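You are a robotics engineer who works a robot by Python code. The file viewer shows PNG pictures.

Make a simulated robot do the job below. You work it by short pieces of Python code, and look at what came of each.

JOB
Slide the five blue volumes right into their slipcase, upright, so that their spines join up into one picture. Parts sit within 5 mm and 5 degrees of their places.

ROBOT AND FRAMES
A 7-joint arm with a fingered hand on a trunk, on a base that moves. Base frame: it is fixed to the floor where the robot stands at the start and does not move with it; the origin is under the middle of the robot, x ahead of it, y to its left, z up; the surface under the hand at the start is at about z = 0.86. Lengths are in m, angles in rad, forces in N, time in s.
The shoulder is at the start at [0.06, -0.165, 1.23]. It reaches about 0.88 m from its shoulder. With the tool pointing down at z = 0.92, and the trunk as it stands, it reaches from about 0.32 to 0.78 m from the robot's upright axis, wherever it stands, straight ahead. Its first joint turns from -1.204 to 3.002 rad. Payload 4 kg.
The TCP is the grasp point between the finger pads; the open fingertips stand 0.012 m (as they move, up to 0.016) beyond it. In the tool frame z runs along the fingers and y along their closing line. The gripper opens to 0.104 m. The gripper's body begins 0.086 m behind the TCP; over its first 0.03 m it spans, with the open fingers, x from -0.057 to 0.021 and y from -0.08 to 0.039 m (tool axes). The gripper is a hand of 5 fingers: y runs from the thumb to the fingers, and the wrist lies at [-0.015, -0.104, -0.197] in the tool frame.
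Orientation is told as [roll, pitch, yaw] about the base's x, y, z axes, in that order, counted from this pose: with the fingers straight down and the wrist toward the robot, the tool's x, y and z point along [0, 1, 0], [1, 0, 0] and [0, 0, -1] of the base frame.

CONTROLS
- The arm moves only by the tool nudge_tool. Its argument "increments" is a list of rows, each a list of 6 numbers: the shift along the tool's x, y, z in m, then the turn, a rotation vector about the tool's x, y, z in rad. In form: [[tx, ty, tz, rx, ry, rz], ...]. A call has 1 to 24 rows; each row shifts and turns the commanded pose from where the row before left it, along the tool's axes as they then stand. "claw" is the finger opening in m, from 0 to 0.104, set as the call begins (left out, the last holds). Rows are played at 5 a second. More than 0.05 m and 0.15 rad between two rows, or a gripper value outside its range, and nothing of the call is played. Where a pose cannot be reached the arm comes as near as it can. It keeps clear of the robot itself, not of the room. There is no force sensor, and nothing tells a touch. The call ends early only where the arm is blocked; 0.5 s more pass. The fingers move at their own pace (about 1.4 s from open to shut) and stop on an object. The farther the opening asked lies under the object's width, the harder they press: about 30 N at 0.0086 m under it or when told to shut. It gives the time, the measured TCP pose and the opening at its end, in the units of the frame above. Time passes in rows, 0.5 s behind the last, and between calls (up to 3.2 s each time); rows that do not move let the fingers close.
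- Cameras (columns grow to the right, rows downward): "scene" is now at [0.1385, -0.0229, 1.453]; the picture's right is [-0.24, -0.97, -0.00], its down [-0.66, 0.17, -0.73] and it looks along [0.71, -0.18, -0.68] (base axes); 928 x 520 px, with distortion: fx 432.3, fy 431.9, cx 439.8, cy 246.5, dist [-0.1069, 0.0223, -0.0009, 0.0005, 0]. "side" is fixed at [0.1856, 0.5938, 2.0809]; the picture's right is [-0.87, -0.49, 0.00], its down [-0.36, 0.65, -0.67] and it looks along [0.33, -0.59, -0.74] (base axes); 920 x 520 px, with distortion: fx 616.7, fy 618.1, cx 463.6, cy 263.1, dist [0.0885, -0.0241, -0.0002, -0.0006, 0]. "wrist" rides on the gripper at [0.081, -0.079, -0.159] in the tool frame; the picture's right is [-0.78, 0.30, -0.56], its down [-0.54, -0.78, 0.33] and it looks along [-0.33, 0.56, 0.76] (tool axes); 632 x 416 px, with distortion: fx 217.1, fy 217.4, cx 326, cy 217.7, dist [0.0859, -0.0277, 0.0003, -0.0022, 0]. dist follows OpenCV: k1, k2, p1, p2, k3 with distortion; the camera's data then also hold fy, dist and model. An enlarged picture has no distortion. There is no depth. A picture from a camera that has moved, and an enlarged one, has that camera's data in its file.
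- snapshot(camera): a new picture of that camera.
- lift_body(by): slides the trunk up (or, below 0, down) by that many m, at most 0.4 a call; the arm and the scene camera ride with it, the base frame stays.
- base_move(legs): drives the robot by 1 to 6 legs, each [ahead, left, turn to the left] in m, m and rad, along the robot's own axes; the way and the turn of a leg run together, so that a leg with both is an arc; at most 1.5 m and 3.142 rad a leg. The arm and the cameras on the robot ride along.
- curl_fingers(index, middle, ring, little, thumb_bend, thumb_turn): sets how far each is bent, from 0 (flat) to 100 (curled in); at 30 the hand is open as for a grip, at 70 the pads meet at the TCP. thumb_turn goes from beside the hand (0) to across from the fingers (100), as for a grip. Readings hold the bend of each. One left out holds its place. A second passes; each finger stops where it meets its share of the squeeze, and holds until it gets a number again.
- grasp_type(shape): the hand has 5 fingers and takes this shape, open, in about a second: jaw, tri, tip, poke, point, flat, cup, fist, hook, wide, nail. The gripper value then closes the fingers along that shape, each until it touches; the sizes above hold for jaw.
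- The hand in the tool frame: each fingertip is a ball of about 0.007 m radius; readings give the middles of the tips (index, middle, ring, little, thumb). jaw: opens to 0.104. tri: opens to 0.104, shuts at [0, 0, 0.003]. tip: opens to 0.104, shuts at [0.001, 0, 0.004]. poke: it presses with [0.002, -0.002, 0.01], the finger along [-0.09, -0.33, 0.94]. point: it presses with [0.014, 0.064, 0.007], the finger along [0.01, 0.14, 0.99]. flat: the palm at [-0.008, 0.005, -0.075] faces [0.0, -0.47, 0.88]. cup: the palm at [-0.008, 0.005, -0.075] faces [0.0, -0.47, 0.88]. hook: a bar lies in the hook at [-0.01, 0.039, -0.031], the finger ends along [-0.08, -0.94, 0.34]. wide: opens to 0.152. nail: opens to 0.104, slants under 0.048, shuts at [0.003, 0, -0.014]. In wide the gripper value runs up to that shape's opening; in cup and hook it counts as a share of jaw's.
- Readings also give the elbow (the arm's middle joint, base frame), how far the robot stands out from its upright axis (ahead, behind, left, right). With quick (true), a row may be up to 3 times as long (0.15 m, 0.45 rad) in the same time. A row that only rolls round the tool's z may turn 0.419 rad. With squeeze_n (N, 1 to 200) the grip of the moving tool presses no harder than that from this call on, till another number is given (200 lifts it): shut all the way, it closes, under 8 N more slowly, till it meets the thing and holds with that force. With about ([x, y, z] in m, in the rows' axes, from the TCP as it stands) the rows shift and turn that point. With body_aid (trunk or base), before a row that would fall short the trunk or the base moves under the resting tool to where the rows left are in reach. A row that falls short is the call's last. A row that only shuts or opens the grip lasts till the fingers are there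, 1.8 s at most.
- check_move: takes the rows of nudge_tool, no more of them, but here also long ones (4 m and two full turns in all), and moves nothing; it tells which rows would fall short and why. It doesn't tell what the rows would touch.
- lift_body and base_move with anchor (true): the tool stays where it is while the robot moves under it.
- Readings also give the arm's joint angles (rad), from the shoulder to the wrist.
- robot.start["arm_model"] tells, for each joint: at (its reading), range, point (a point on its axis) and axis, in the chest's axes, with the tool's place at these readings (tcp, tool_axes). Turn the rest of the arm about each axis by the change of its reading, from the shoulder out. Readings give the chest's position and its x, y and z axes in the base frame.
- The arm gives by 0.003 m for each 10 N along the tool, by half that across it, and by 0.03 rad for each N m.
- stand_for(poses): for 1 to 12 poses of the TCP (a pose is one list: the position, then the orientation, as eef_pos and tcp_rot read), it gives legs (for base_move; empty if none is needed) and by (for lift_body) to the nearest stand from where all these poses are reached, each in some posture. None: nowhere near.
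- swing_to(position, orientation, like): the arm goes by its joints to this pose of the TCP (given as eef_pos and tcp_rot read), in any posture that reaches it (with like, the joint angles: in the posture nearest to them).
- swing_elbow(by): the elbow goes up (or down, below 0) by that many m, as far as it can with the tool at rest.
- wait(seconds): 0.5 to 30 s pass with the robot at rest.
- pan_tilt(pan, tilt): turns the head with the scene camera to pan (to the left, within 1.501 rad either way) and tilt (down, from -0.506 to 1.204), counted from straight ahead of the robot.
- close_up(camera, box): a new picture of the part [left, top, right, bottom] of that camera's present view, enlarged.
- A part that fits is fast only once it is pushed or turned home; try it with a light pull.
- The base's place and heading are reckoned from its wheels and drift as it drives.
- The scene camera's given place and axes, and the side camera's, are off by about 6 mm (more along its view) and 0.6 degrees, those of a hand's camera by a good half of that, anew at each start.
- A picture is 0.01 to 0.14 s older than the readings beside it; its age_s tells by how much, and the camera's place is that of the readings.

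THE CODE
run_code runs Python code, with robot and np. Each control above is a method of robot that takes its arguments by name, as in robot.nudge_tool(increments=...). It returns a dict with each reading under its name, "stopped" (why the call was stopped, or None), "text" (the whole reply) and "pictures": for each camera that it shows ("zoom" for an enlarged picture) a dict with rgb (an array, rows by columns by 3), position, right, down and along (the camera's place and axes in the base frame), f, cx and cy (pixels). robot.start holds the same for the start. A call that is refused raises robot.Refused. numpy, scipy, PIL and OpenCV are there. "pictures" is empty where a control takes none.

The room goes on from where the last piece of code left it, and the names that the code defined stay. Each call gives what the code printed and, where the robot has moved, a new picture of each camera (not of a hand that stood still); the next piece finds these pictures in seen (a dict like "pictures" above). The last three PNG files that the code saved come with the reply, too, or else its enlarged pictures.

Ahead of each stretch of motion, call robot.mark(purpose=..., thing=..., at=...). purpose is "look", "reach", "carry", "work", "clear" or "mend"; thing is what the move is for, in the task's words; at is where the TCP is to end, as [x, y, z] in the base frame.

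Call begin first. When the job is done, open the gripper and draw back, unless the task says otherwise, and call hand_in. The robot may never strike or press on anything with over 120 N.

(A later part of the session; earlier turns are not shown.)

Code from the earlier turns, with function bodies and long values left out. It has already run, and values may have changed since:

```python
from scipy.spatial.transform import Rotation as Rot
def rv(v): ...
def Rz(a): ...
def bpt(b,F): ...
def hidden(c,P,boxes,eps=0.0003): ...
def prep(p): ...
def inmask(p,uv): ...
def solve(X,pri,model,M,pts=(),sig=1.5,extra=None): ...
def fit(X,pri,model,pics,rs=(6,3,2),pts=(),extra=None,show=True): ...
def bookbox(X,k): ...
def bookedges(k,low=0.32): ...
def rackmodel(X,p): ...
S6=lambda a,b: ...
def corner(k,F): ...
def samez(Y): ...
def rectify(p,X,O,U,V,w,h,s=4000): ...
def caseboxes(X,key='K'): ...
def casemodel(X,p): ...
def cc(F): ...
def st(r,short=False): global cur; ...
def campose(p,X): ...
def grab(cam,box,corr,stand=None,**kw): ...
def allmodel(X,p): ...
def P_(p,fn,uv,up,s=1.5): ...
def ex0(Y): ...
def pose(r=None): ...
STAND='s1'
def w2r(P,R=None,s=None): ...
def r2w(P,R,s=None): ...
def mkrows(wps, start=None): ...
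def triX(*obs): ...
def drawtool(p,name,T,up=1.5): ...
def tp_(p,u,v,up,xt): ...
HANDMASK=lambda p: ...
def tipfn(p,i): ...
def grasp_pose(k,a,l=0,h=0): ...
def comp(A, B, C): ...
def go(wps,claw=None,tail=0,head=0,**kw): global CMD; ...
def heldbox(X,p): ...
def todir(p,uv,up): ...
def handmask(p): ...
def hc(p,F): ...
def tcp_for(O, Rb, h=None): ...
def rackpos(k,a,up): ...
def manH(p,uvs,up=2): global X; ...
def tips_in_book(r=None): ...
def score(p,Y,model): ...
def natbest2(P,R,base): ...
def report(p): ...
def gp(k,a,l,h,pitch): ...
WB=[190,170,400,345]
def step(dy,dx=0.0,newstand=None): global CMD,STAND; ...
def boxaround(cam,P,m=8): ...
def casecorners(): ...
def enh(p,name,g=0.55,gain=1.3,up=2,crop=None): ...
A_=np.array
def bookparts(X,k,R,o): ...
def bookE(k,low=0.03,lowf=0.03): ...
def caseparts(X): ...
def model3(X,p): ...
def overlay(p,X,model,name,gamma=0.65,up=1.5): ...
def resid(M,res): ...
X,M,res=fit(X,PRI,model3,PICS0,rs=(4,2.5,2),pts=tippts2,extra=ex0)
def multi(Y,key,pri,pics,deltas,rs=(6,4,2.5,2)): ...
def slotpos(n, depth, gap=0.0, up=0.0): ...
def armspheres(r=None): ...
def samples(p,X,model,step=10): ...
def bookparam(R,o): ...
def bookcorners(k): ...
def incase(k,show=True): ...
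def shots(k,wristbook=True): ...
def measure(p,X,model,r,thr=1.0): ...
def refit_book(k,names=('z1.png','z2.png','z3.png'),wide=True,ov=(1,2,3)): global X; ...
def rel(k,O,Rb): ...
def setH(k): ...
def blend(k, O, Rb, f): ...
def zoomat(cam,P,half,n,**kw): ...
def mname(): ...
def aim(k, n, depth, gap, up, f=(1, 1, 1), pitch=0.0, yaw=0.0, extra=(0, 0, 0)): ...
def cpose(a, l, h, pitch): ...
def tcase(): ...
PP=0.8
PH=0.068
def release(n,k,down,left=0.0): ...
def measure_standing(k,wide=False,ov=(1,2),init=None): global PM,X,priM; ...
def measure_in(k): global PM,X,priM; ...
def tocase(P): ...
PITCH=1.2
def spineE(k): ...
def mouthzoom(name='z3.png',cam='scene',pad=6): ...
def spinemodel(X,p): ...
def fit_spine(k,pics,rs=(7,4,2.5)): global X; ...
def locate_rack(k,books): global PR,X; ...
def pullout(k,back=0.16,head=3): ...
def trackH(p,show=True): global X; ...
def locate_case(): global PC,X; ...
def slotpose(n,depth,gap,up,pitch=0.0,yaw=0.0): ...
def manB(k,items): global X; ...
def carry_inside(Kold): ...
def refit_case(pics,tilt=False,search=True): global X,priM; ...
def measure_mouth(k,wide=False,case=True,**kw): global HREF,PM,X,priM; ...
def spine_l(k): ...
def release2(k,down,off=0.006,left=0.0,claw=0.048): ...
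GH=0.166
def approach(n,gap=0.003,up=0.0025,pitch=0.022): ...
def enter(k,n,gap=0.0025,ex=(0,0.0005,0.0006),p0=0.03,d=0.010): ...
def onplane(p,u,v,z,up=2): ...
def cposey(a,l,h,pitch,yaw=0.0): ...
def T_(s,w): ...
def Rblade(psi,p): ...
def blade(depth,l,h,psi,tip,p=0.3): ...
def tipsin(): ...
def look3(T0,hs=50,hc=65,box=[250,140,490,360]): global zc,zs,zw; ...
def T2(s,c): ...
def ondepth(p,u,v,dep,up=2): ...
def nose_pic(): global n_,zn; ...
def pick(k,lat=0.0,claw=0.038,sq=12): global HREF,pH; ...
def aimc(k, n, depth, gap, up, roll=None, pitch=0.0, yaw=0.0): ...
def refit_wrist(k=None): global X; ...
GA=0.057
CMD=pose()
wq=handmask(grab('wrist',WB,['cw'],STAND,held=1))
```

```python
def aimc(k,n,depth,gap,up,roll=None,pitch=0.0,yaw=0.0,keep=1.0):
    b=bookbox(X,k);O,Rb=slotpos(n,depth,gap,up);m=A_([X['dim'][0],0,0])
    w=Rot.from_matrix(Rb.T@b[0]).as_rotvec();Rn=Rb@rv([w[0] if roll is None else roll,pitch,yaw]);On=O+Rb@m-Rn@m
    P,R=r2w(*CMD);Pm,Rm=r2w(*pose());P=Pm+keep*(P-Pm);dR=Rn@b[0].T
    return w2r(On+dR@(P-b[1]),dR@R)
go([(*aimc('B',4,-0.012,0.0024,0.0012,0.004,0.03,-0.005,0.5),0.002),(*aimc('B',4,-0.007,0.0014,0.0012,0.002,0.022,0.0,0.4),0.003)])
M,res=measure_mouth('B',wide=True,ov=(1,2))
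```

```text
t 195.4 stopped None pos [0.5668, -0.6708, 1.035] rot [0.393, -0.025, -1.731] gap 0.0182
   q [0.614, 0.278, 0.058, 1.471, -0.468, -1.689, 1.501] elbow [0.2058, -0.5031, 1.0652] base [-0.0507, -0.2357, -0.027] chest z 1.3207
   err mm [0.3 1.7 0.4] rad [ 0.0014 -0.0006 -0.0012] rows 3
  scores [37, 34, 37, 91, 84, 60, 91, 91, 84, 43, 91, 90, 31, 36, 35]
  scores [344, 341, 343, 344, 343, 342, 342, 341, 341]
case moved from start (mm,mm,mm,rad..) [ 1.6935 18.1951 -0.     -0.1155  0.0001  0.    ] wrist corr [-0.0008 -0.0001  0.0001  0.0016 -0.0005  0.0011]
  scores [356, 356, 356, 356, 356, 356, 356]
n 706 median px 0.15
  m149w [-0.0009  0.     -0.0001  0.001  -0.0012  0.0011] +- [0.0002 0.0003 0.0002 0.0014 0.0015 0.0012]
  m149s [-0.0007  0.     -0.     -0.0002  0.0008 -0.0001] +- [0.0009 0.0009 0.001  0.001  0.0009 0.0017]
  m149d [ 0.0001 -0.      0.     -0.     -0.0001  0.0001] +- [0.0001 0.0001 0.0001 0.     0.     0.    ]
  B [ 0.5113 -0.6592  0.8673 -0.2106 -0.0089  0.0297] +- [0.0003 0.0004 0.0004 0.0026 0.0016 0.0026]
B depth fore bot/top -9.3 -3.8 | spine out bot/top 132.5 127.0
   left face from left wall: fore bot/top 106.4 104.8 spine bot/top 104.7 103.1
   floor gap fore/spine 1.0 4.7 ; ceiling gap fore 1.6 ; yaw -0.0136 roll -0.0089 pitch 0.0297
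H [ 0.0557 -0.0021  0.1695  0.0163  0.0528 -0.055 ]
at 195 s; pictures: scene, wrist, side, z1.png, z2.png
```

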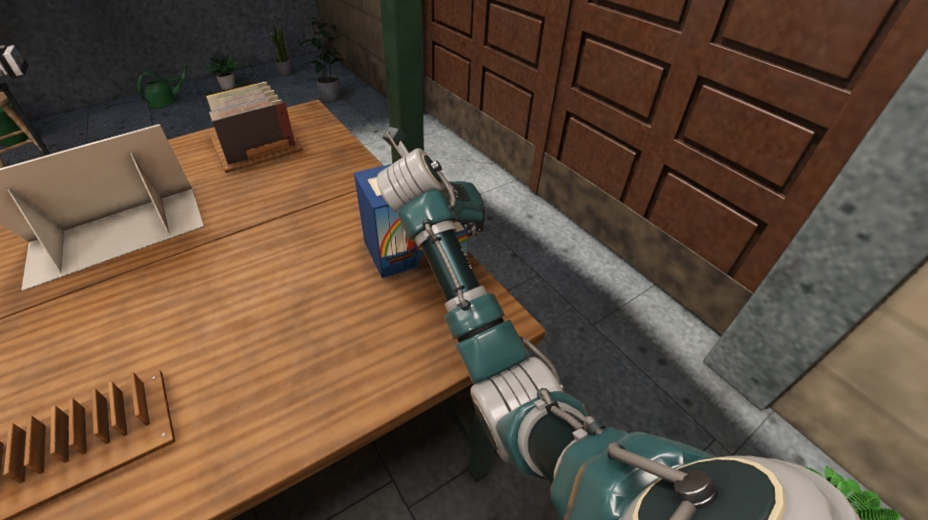

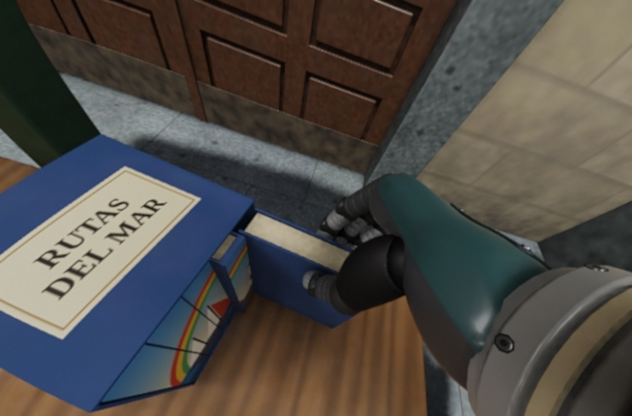

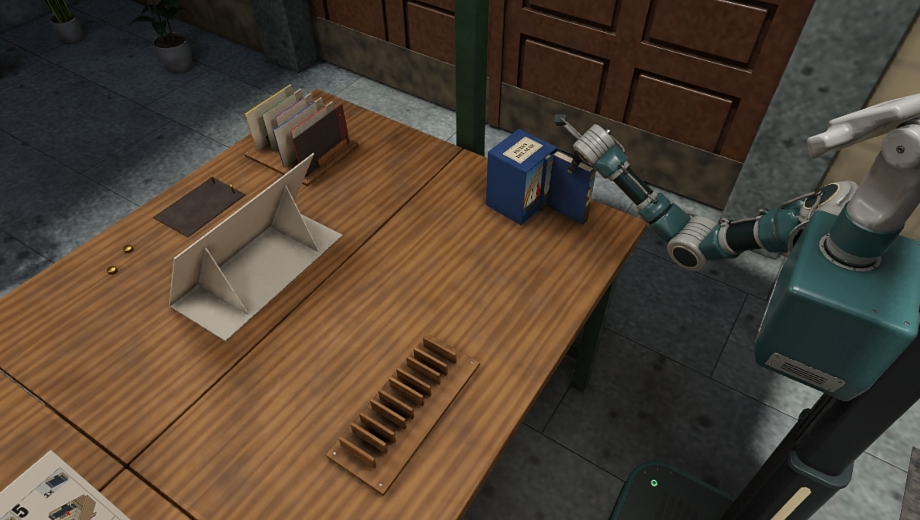

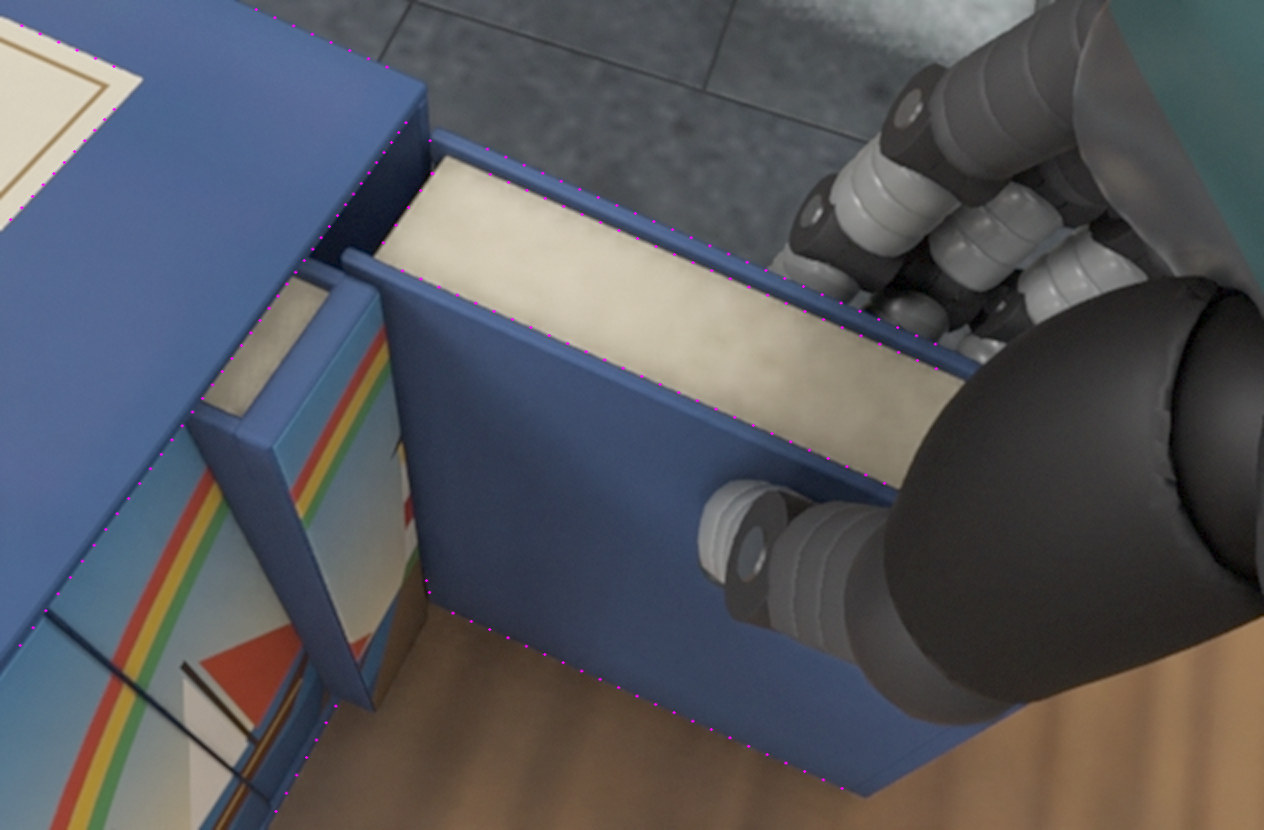

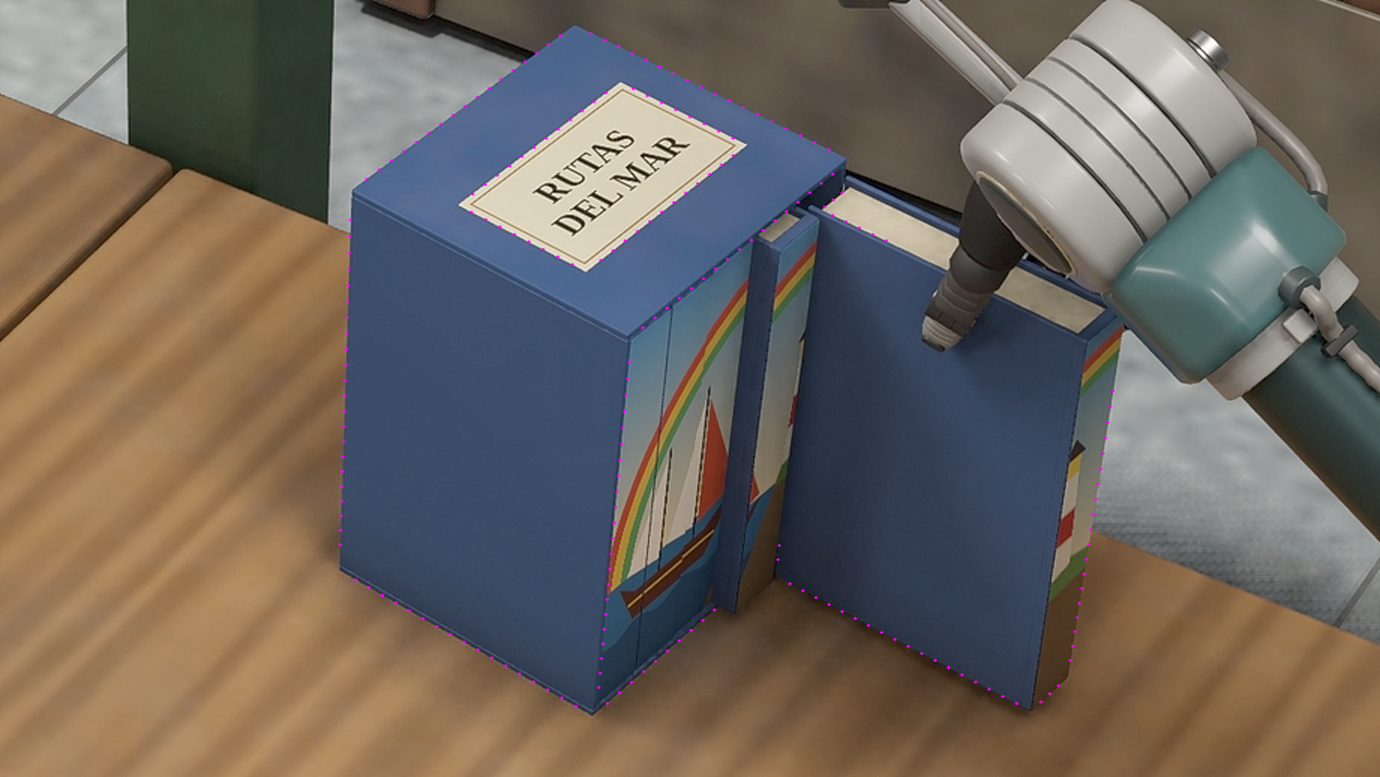

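```python
go([(*aimc('B',4,-0.0078,0.0004,0.0010,-0.002,0.028,-0.006,0.8),0.002),(*aimc('B',4,-0.0028,0.0002,0.0012,-0.002,0.026,-0.003,0.7),0.0025)])
M,res=measure_mouth('B',wide=True,ov=(1,2))
```

```text
t 196.3 stopped None pos [0.5718, -0.6698, 1.037] rot [0.392, -0.017, -1.721] gap 0.0182
   q [0.632, 0.278, 0.059, 1.447, -0.459, -1.677, 1.497] elbow [0.2121, -0.5035, 1.0686] base [-0.0507, -0.2357, -0.027] chest z 1.3207
   err mm [-0.6  2.7  2.4] rad [ 0.0035  0.0042 -0.0017] rows 3
  scores [45, 36, 38, 91, 83, 72, 90, 89, 86, 39, 78, 37, 25, 27, 35]
  scores [306, 298, 306, 306, 306, 292, 294, 293, 293]
case moved from start (mm,mm,mm,rad..) [ 1.7773 18.3788  0.     -0.1171  0.0001  0.    ] wrist corr [-0.0012 -0.0005  0.0001  0.0016  0.0005  0.0024]
  scores [355, 355, 355, 355, 355, 355, 355]
n 717 median px 0.16
  m150w [-0.0011 -0.0006  0.0002  0.0024  0.001   0.002 ] +- [0.0002 0.0003 0.0002 0.0015 0.0015 0.0012]
  m150s [-0.0007  0.     -0.     -0.0002  0.0007 -0.0001] +- [0.0009 0.0009 0.001  0.001  0.0009 0.0017]
  m150d [ 0.0001 -0.      0.     -0.     -0.0001  0.0001] +- [0.0001 0.0001 0.0001 0.     0.     0.    ]
  B [ 0.5177 -0.6589  0.8679 -0.2064 -0.001   0.0332] +- [0.0004 0.0004 0.0004 0.0029 0.0016 0.0031]
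B depth fore bot/top -3.0 3.1 | spine out bot/top 126.2 120.1
   left face from left wall: fore bot/top 104.5 104.3 spine bot/top 103.5 103.3
   floor gap fore/spine 1.3 5.4 ; ceiling gap fore 1.3 ; yaw -0.0078 roll -0.0010 pitch 0.0332
H [ 0.0535 -0.0006  0.1709  0.0163  0.0549 -0.0609]
at 196 s; pictures: scene, wrist, side, z1.png, z2.png
```

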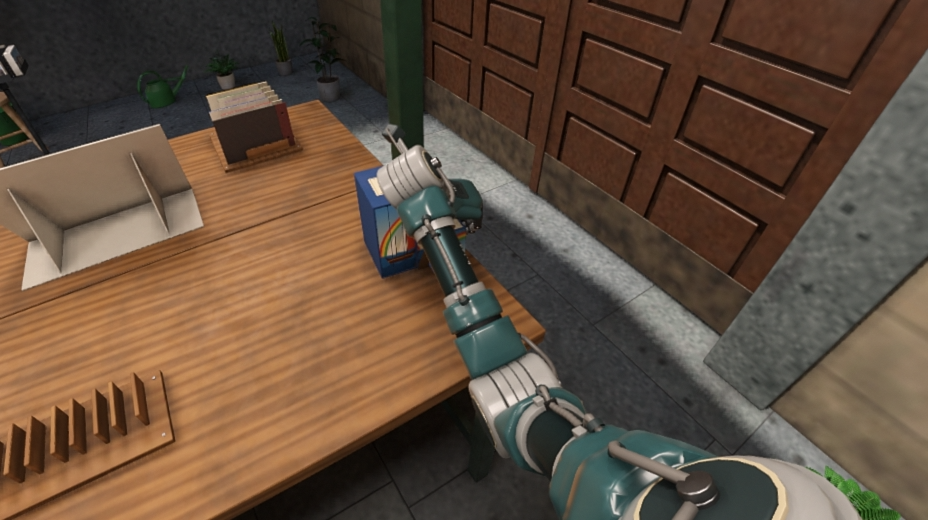

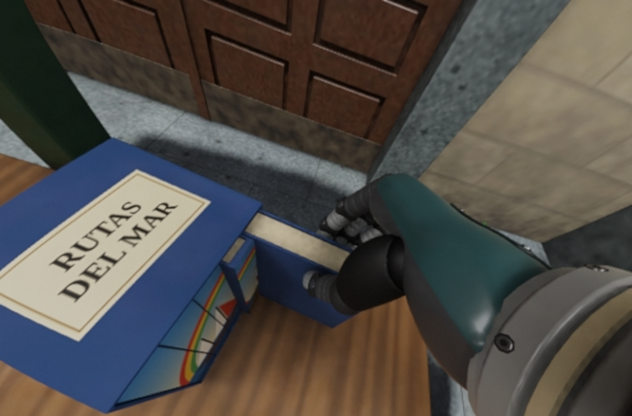

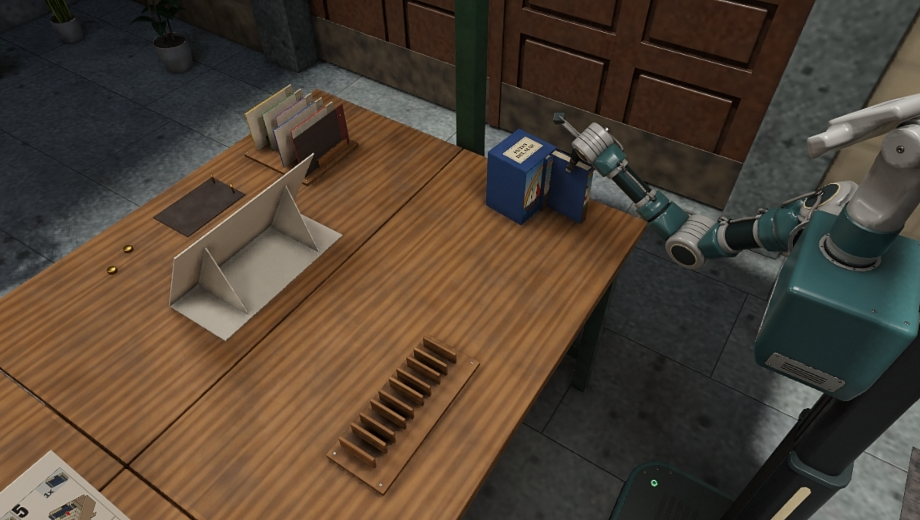

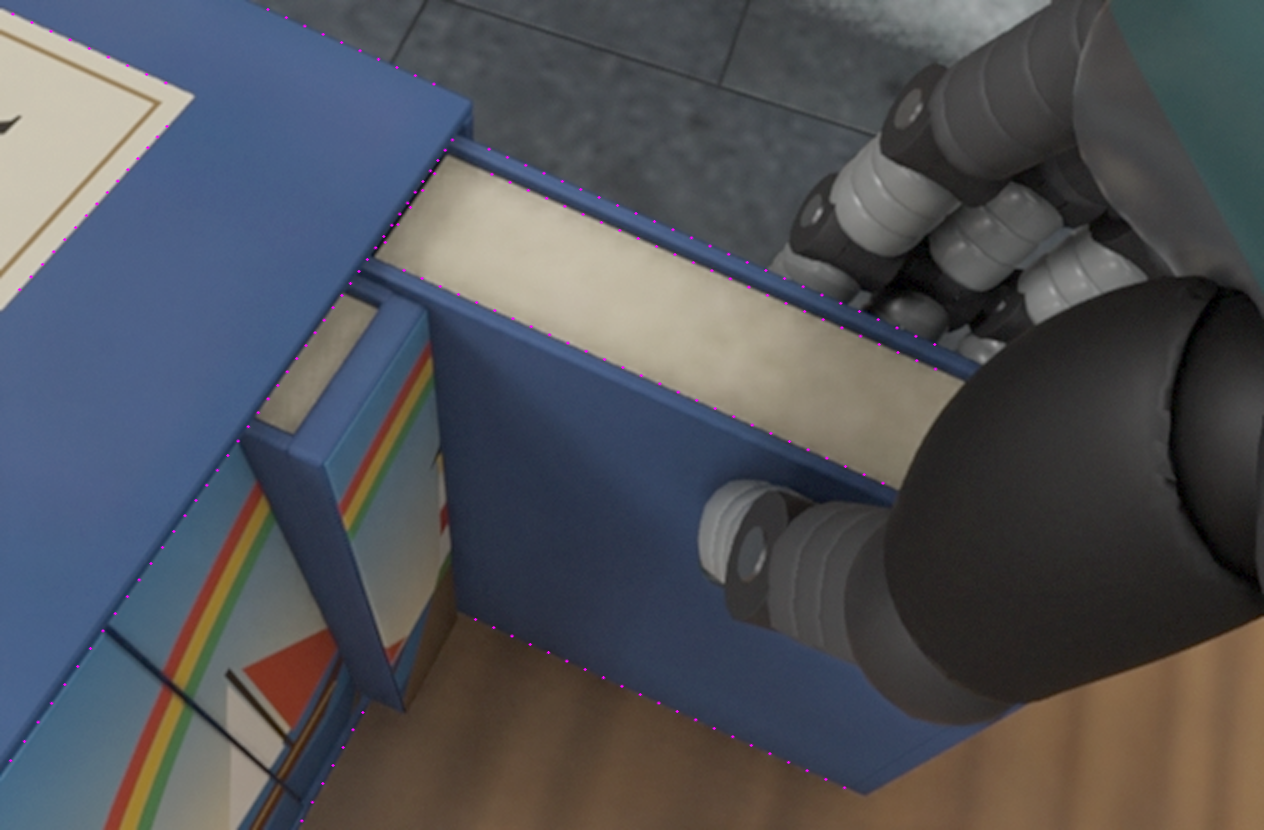

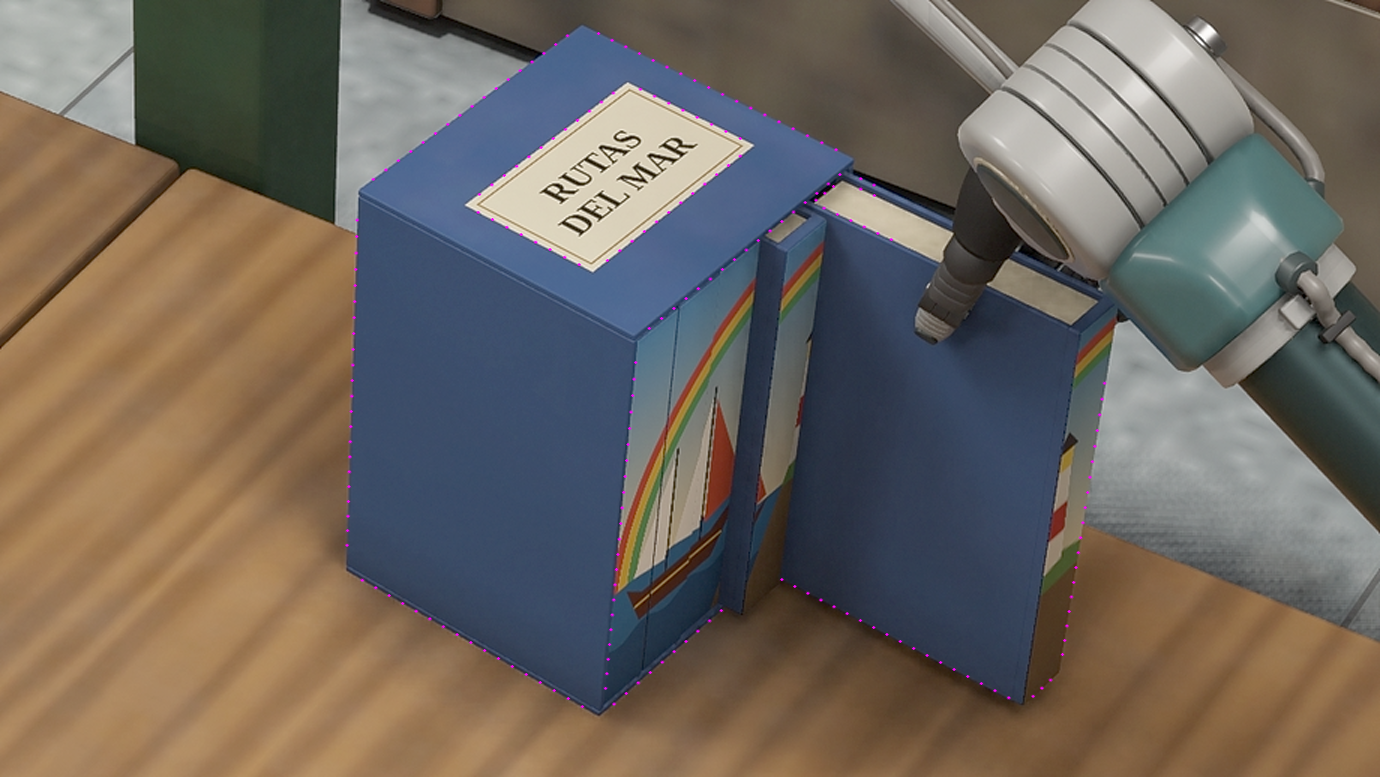

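```python
go([(*aimc('B',4,0.003,0.0008,0.0016,None,0.027,-0.003,0.85),0.003),(*aimc('B',4,0.016,0.0010,0.0016,None,0.012,0.002,0.75),0.0045)])
M,res=measure_mouth('B',wide=True,ov=(1,2))
```

```text
t 197.7 stopped None pos [0.5868, -0.6741, 1.0348] rot [0.418, -0.018, -1.705] gap 0.0182
   q [0.651, 0.276, 0.058, 1.4, -0.454, -1.621, 1.51] elbow [0.2165, -0.5065, 1.0761] base [-0.0507, -0.2357, -0.027] chest z 1.3207
   err mm [-0.4  1.7  0.7] rad [ 0.003  -0.0006  0.005 ] rows 5
  scores [37, 35, 35, 76, 78, 68, 77, 76, 78, 34, 35, 76, 25, 32, 37]
  scores [326, 326, 326, 326, 326, 326, 326, 326, 326]
case moved from start (mm,mm,mm,rad..) [ 1.8595 18.803  -0.     -0.1192  0.0001  0.    ] wrist corr [-0.001   0.     -0.0001  0.0016  0.0023  0.0021]
  scores [352, 347, 352, 352, 352, 352, 352]
n 703 median px 0.17
  m151w [-0.001   0.0001 -0.0001  0.0015  0.0023  0.002 ] +- [0.0002 0.0003 0.0002 0.0016 0.0014 0.0011]
  m151s [-0.0008  0.     -0.     -0.0002  0.0007 -0.0001] +- [0.0008 0.0009 0.001  0.001  0.0009 0.0015]
  m151d [ 0.0001 -0.     -0.     -0.     -0.0001  0.0001] +- [0.0001 0.0001 0.0001 0.     0.     0.    ]
  B [ 0.5353 -0.6633  0.8651 -0.1907  0.0002  0.0102] +- [0.0004 0.0005 0.0005 0.0035 0.0017 0.0046]
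B depth fore bot/top 15.3 17.2 | spine out bot/top 107.9 106.1
   left face from left wall: fore bot/top 103.8 103.8 spine bot/top 105.0 105.0
   floor gap fore/spine 1.3 2.5 ; ceiling gap fore 1.3 ; yaw 0.0101 roll 0.0002 pitch 0.0102
H [ 0.0548 -0.0017  0.1703  0.0171  0.0579 -0.0616]
at 198 s; pictures: scene, wrist, side, z1.png, z2.png
```

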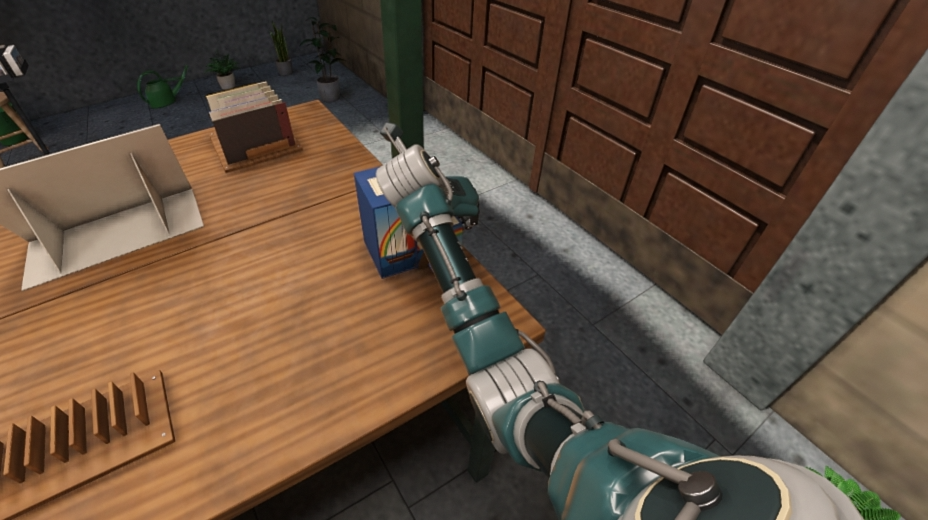

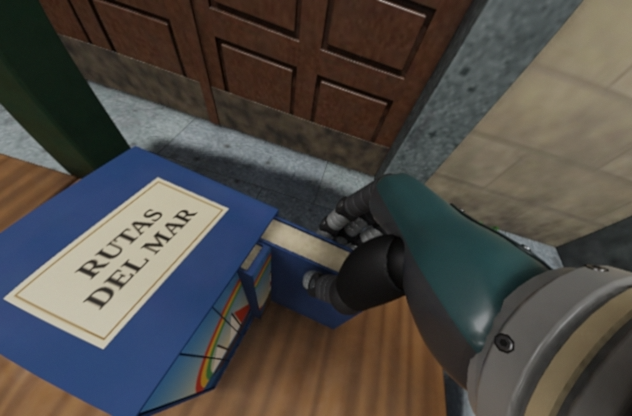

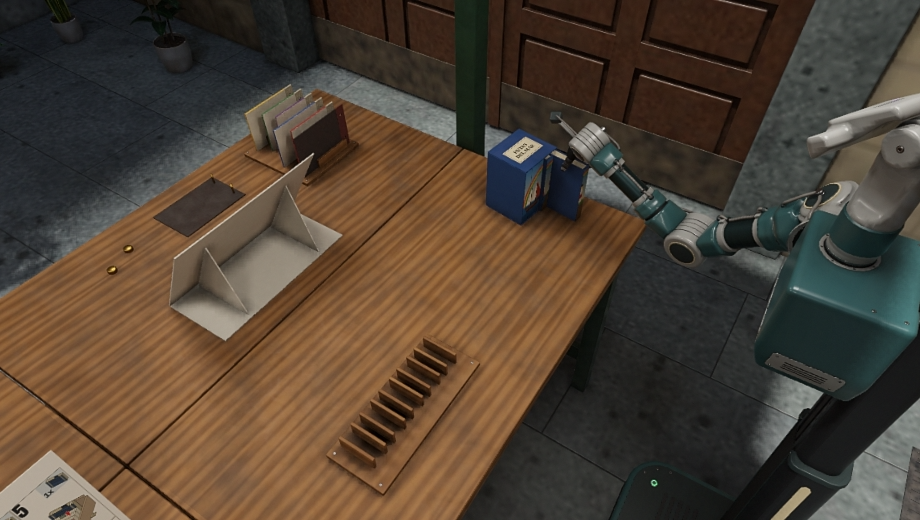

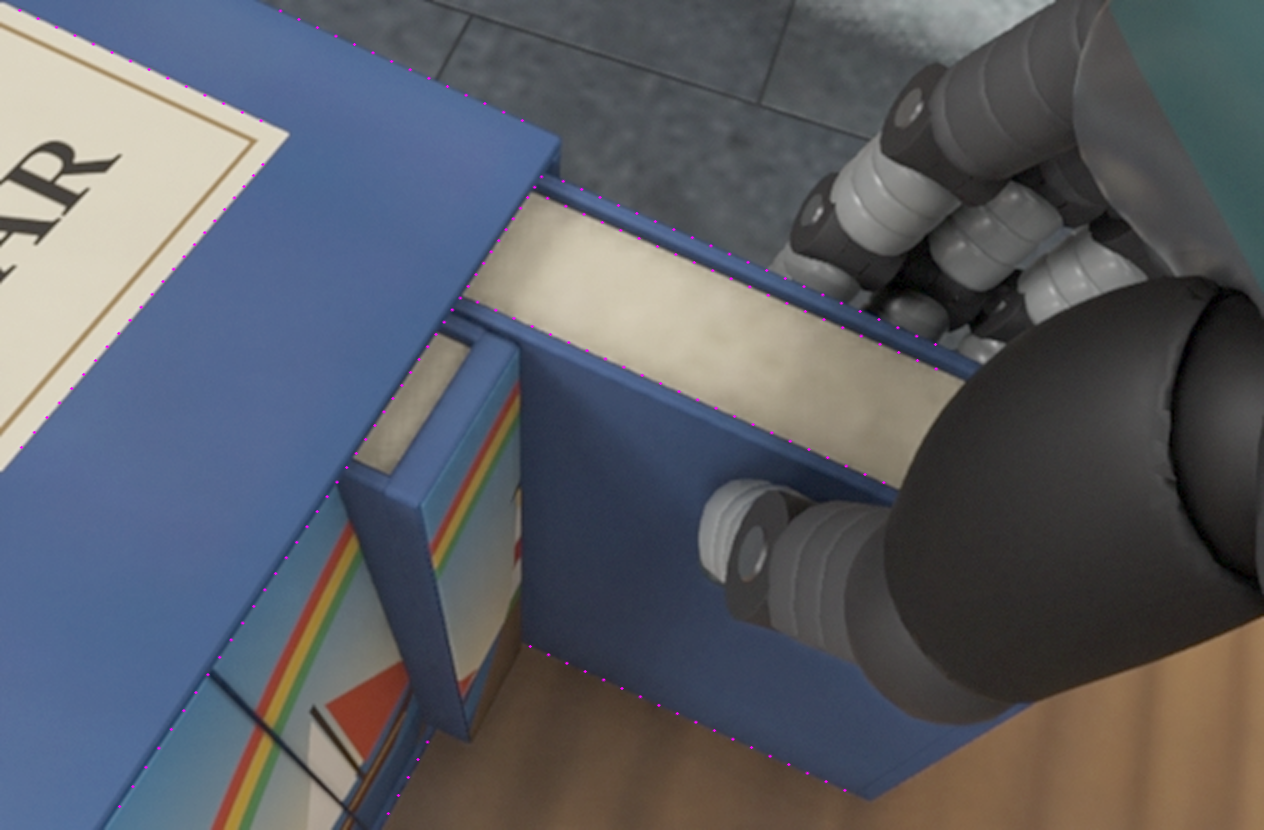

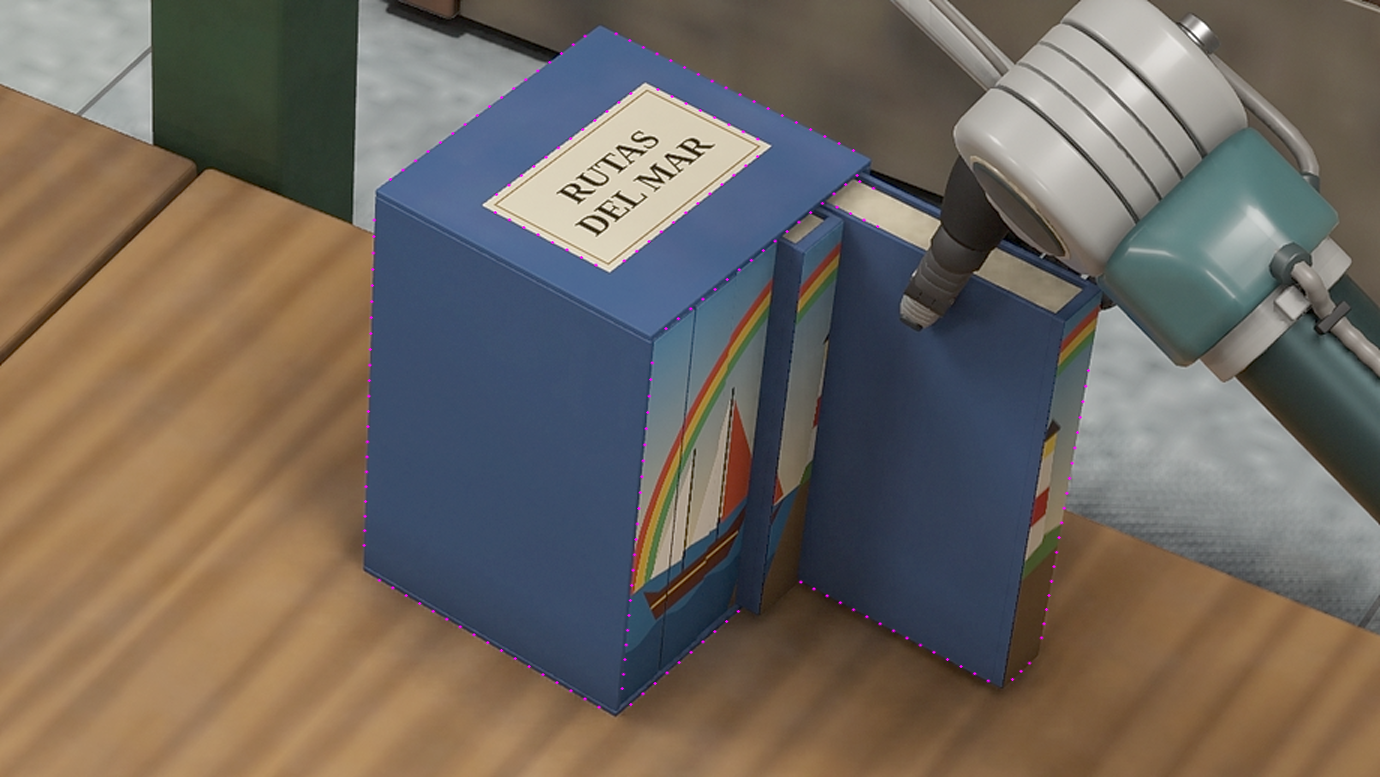

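```python
go([(*aimc('B',4,0.026,0.0012,0.0014,None,0.005,0.005,0.9),0.0055),(*aimc('B',4,0.043,0.0012,0.0014,None,0.002,0.003,0.8),0.006)])
M,res=measure_mouth('B',wide=True,ov=(1,2))
```

```text
t 199.2 stopped None pos [0.6132, -0.6784, 1.035] rot [0.423, -0.022, -1.715] gap 0.0181
   q [0.728, 0.269, 0.044, 1.267, -0.473, -1.566, 1.543] elbow [0.2349, -0.5037, 1.0893] base [-0.0507, -0.2357, -0.027] chest z 1.3207
   err mm [0.5 3.  1.2] rad [-0.      0.0031  0.0021] rows 5
  scores [22, 21, 19, 48, 47, 40, 50, 47, 47, 37, 47, 48, 15, 15, 21]
  scores [346, 346, 346, 346, 346, 301, 332, 339, 331]
case moved from start (mm,mm,mm,rad..) [ 1.9077 18.8952  0.     -0.119   0.0001  0.    ] wrist corr [-0.0012 -0.001   0.0001  0.0013 -0.0004  0.0022]
  scores [326, 326, 326, 326, 326, 326, 326]
n 667 median px 0.19
  m152w [-0.0013 -0.001   0.0001  0.0012 -0.0005  0.0022] +- [0.0002 0.0004 0.0002 0.0018 0.0015 0.001 ]
  m152s [-0.001   0.0001 -0.0001 -0.0002  0.0007  0.0001] +- [0.0008 0.0009 0.001  0.001  0.0009 0.0017]
  m152d [ 0.0001  0.      0.      0.     -0.0001  0.0001] +- [0.0001 0.0001 0.0001 0.     0.     0.    ]
  B [ 0.5612 -0.6673  0.8655 -0.2039 -0.0008  0.0113] +- [0.0004 0.0005 0.0006 0.0054 0.002  0.005 ]
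B depth fore bot/top 41.4 43.5 | spine out bot/top 81.8 79.7
   left face from left wall: fore bot/top 104.2 104.1 spine bot/top 103.8 103.7
   floor gap fore/spine 1.5 2.9 ; ceiling gap fore 1.0 ; yaw -0.0033 roll -0.0008 pitch 0.0113
H [ 0.0552 -0.0012  0.1701  0.0199  0.0642 -0.0649]
at 199 s; pictures: scene, wrist, side, z1.png, z2.png
```

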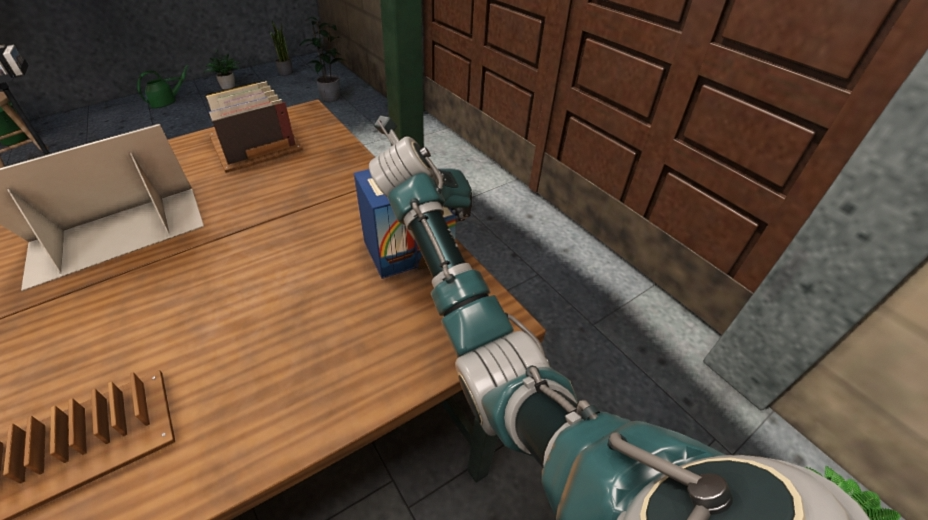

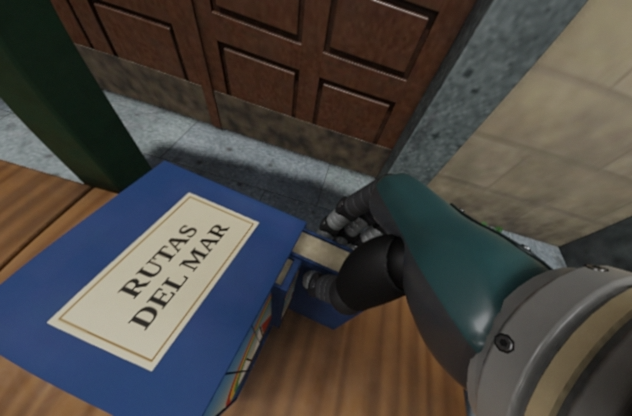

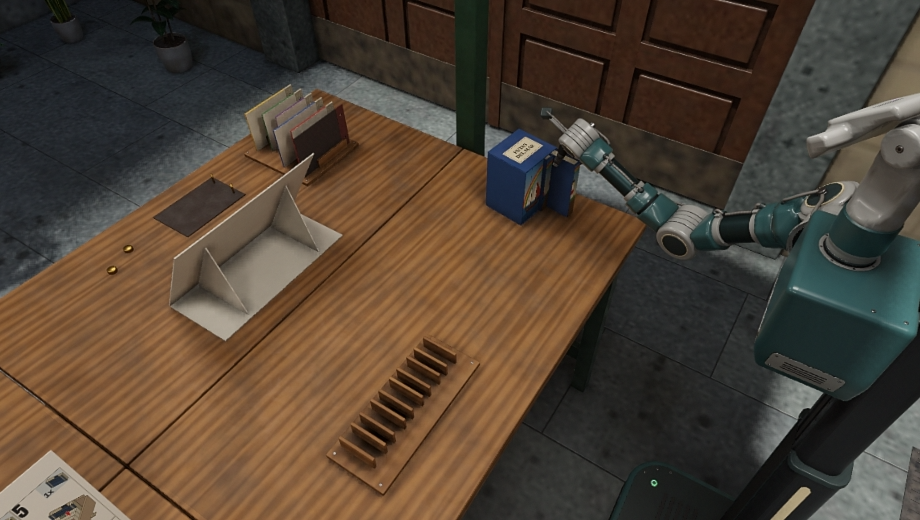

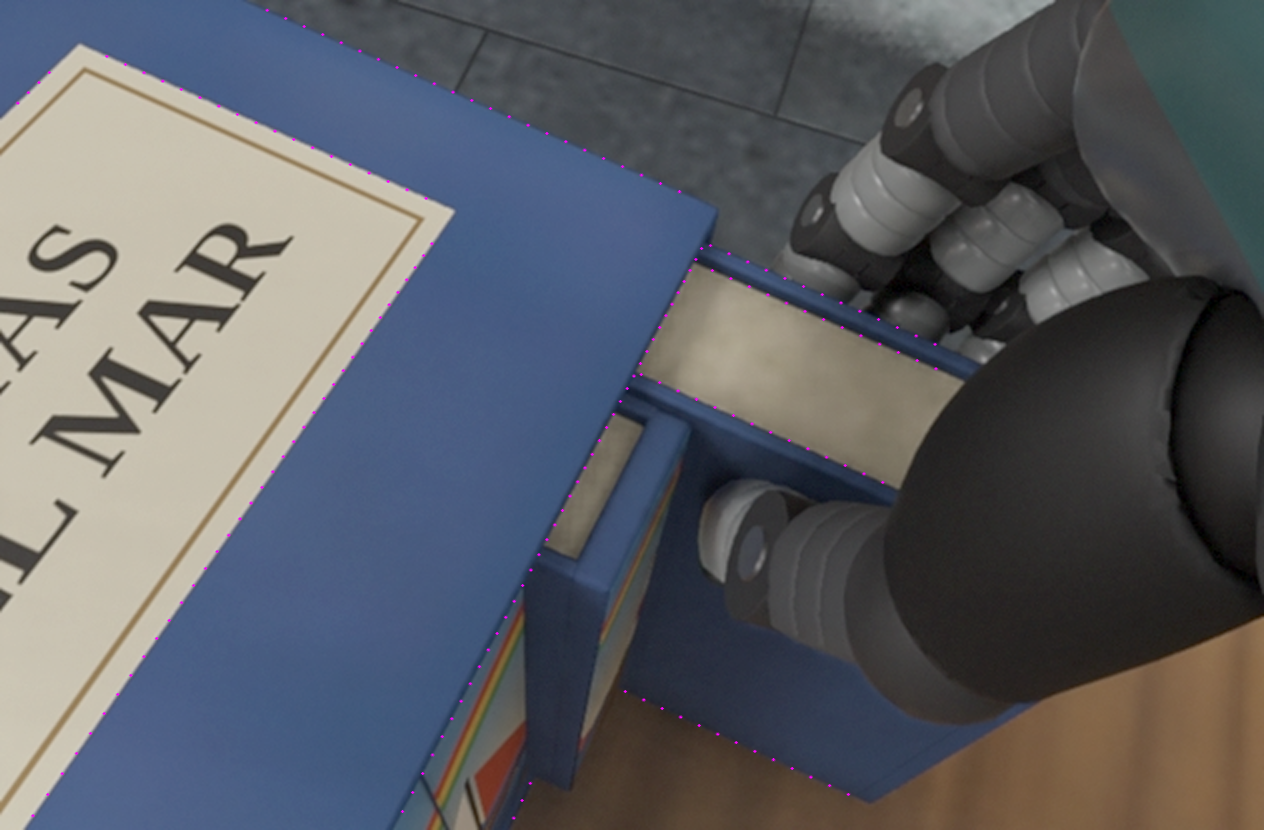

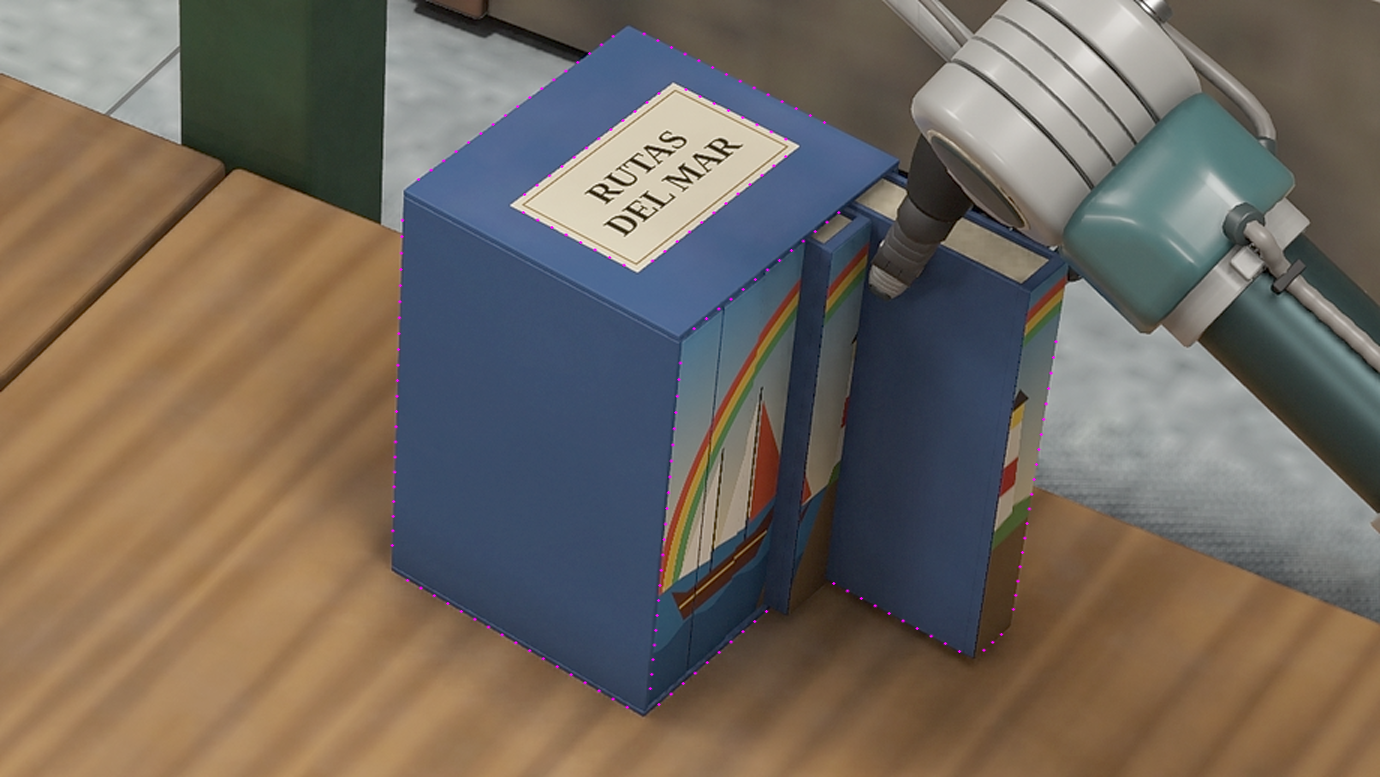

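```python
Rk=Rz(X['K'][3]);l,sp=spine_l('B');YW=-0.23;FY=0.012
go([(CMD[0]+Rk@[0.0015,-0.0005,-0.003],CMD[1],0.004)])
robot.mark(purpose='clear',thing='fifth blue volume',at=list(cpose(sp-0.03,l,0.16,1.05)[0]))
go([(CMD[0]+Rk@[-0.004,0,0.0005],CMD[1],0.004),(CMD[0]+Rk@[-0.016,0.001,0.001],CMD[1],0.012),(*cpose(sp-0.03,l+0.001,0.16,1.05),0.022)],claw=0.046,head=1)
robot.mark(purpose='reach',thing='spine of the fifth blue volume',at=list(cposey(sp-0.024,0.108,PH,PP,YW)[0]))
go([(*cposey(sp-0.033,l-0.005,0.10,0.9,YW*0.65),0.03),(*cposey(sp-0.024,0.108,PH,PP,YW),0.018)],claw=0.006)
print(cur['fingertips'],tipsin())
X['B'][2]=0.8598;X['B'][4]=0;X['B'][5]=-0.034
M,res=measure_standing('B',wide=True,ov=(1,2));print(tcase())
```

```text
t 199.7 stopped None pos [0.6142, -0.68, 1.0327] rot [0.425, -0.022, -1.715] gap 0.0181
   q [0.73, 0.269, 0.044, 1.257, -0.473, -1.557, 1.546] elbow [0.2349, -0.5037, 1.0893] base [-0.0507, -0.2357, -0.027] chest z 1.3208
   err mm [0.1 2.2 1.9] rad [-0.0003  0.0011  0.0022] rows 1
t 203.4 stopped None pos [0.5277, -0.6576, 1.0238] rot [0.521, -0.002, -1.776] gap 0.0446
   q [0.435, 0.244, 0.106, 1.695, -0.487, -1.662, 1.595] elbow [0.1658, -0.4909, 1.0307] base [-0.0507, -0.2357, -0.027] chest z 1.3204
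   err mm [-0.3  2.8  1.2] rad [-0.002   0.0002  0.0001] rows 9
t 204.8 stopped None pos [0.5353, -0.6493, 0.9307] rot [0.772, 0.002, -2.006] gap 0.008
   q [0.316, 0.223, -0.038, 1.487, -0.674, -1.447, 2.222] elbow [0.1255, -0.4826, 1.0126] base [-0.0507, -0.2357, -0.027] chest z 1.3211
   err mm [-0.5  2.8  0.1] rad [ 0.0013 -0.0019  0.0001] rows 5
[[0.0066, 0.0057, 0.0031], [-0.0104, 0.0097, 0.0033], [-0.0276, 0.0108, -0.0003], [-0.0422, 0.0126, -0.0112], [0.0011, -0.0044, 0.0006]] [[-101.5  112.5   70.5]
 [-114.1  113.7   58.5]
 [-128.8  111.3   49.1]
 [-146.8  109.    46.7]
 [-104.7  101.4   68.5]]
  scores [263, 263, 263, 263, 263, 263, 263]
n 597 median px 0.17
  m153w [-0.0008  0.0009 -0.0004  0.0015  0.0009  0.002 ] +- [0.0006 0.0005 0.0005 0.0021 0.003  0.0023]
  m153s [-0.0007  0.0001 -0.0002 -0.0001  0.0007 -0.0003] +- [0.0008 0.0008 0.0008 0.0009 0.0009 0.0013]
  m153d [ 0.0001 -0.      0.      0.     -0.0002  0.0002] +- [0.0004 0.0004 0.0005 0.0003 0.0003 0.0005]
  B [ 0.5628 -0.668   0.8598 -0.2042  0.0003 -0.036 ] +- [0.0007 0.0005 0.0003 0.0052 0.0019 0.0039]
B depth fore bot/top 43.0 36.4 | spine out bot/top 80.1 86.8
   left face from left wall: fore bot/top 104.6 104.7 spine bot/top 104.2 104.2
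   floor gap fore/spine 1.7 -2.7 ; ceiling gap fore 0.9 ; yaw -0.0036 roll 0.0003 pitch -0.0360
[-0.1069  0.1054  0.0681]
at 205 s; pictures: scene, wrist, side, z1.png, z2.png
```

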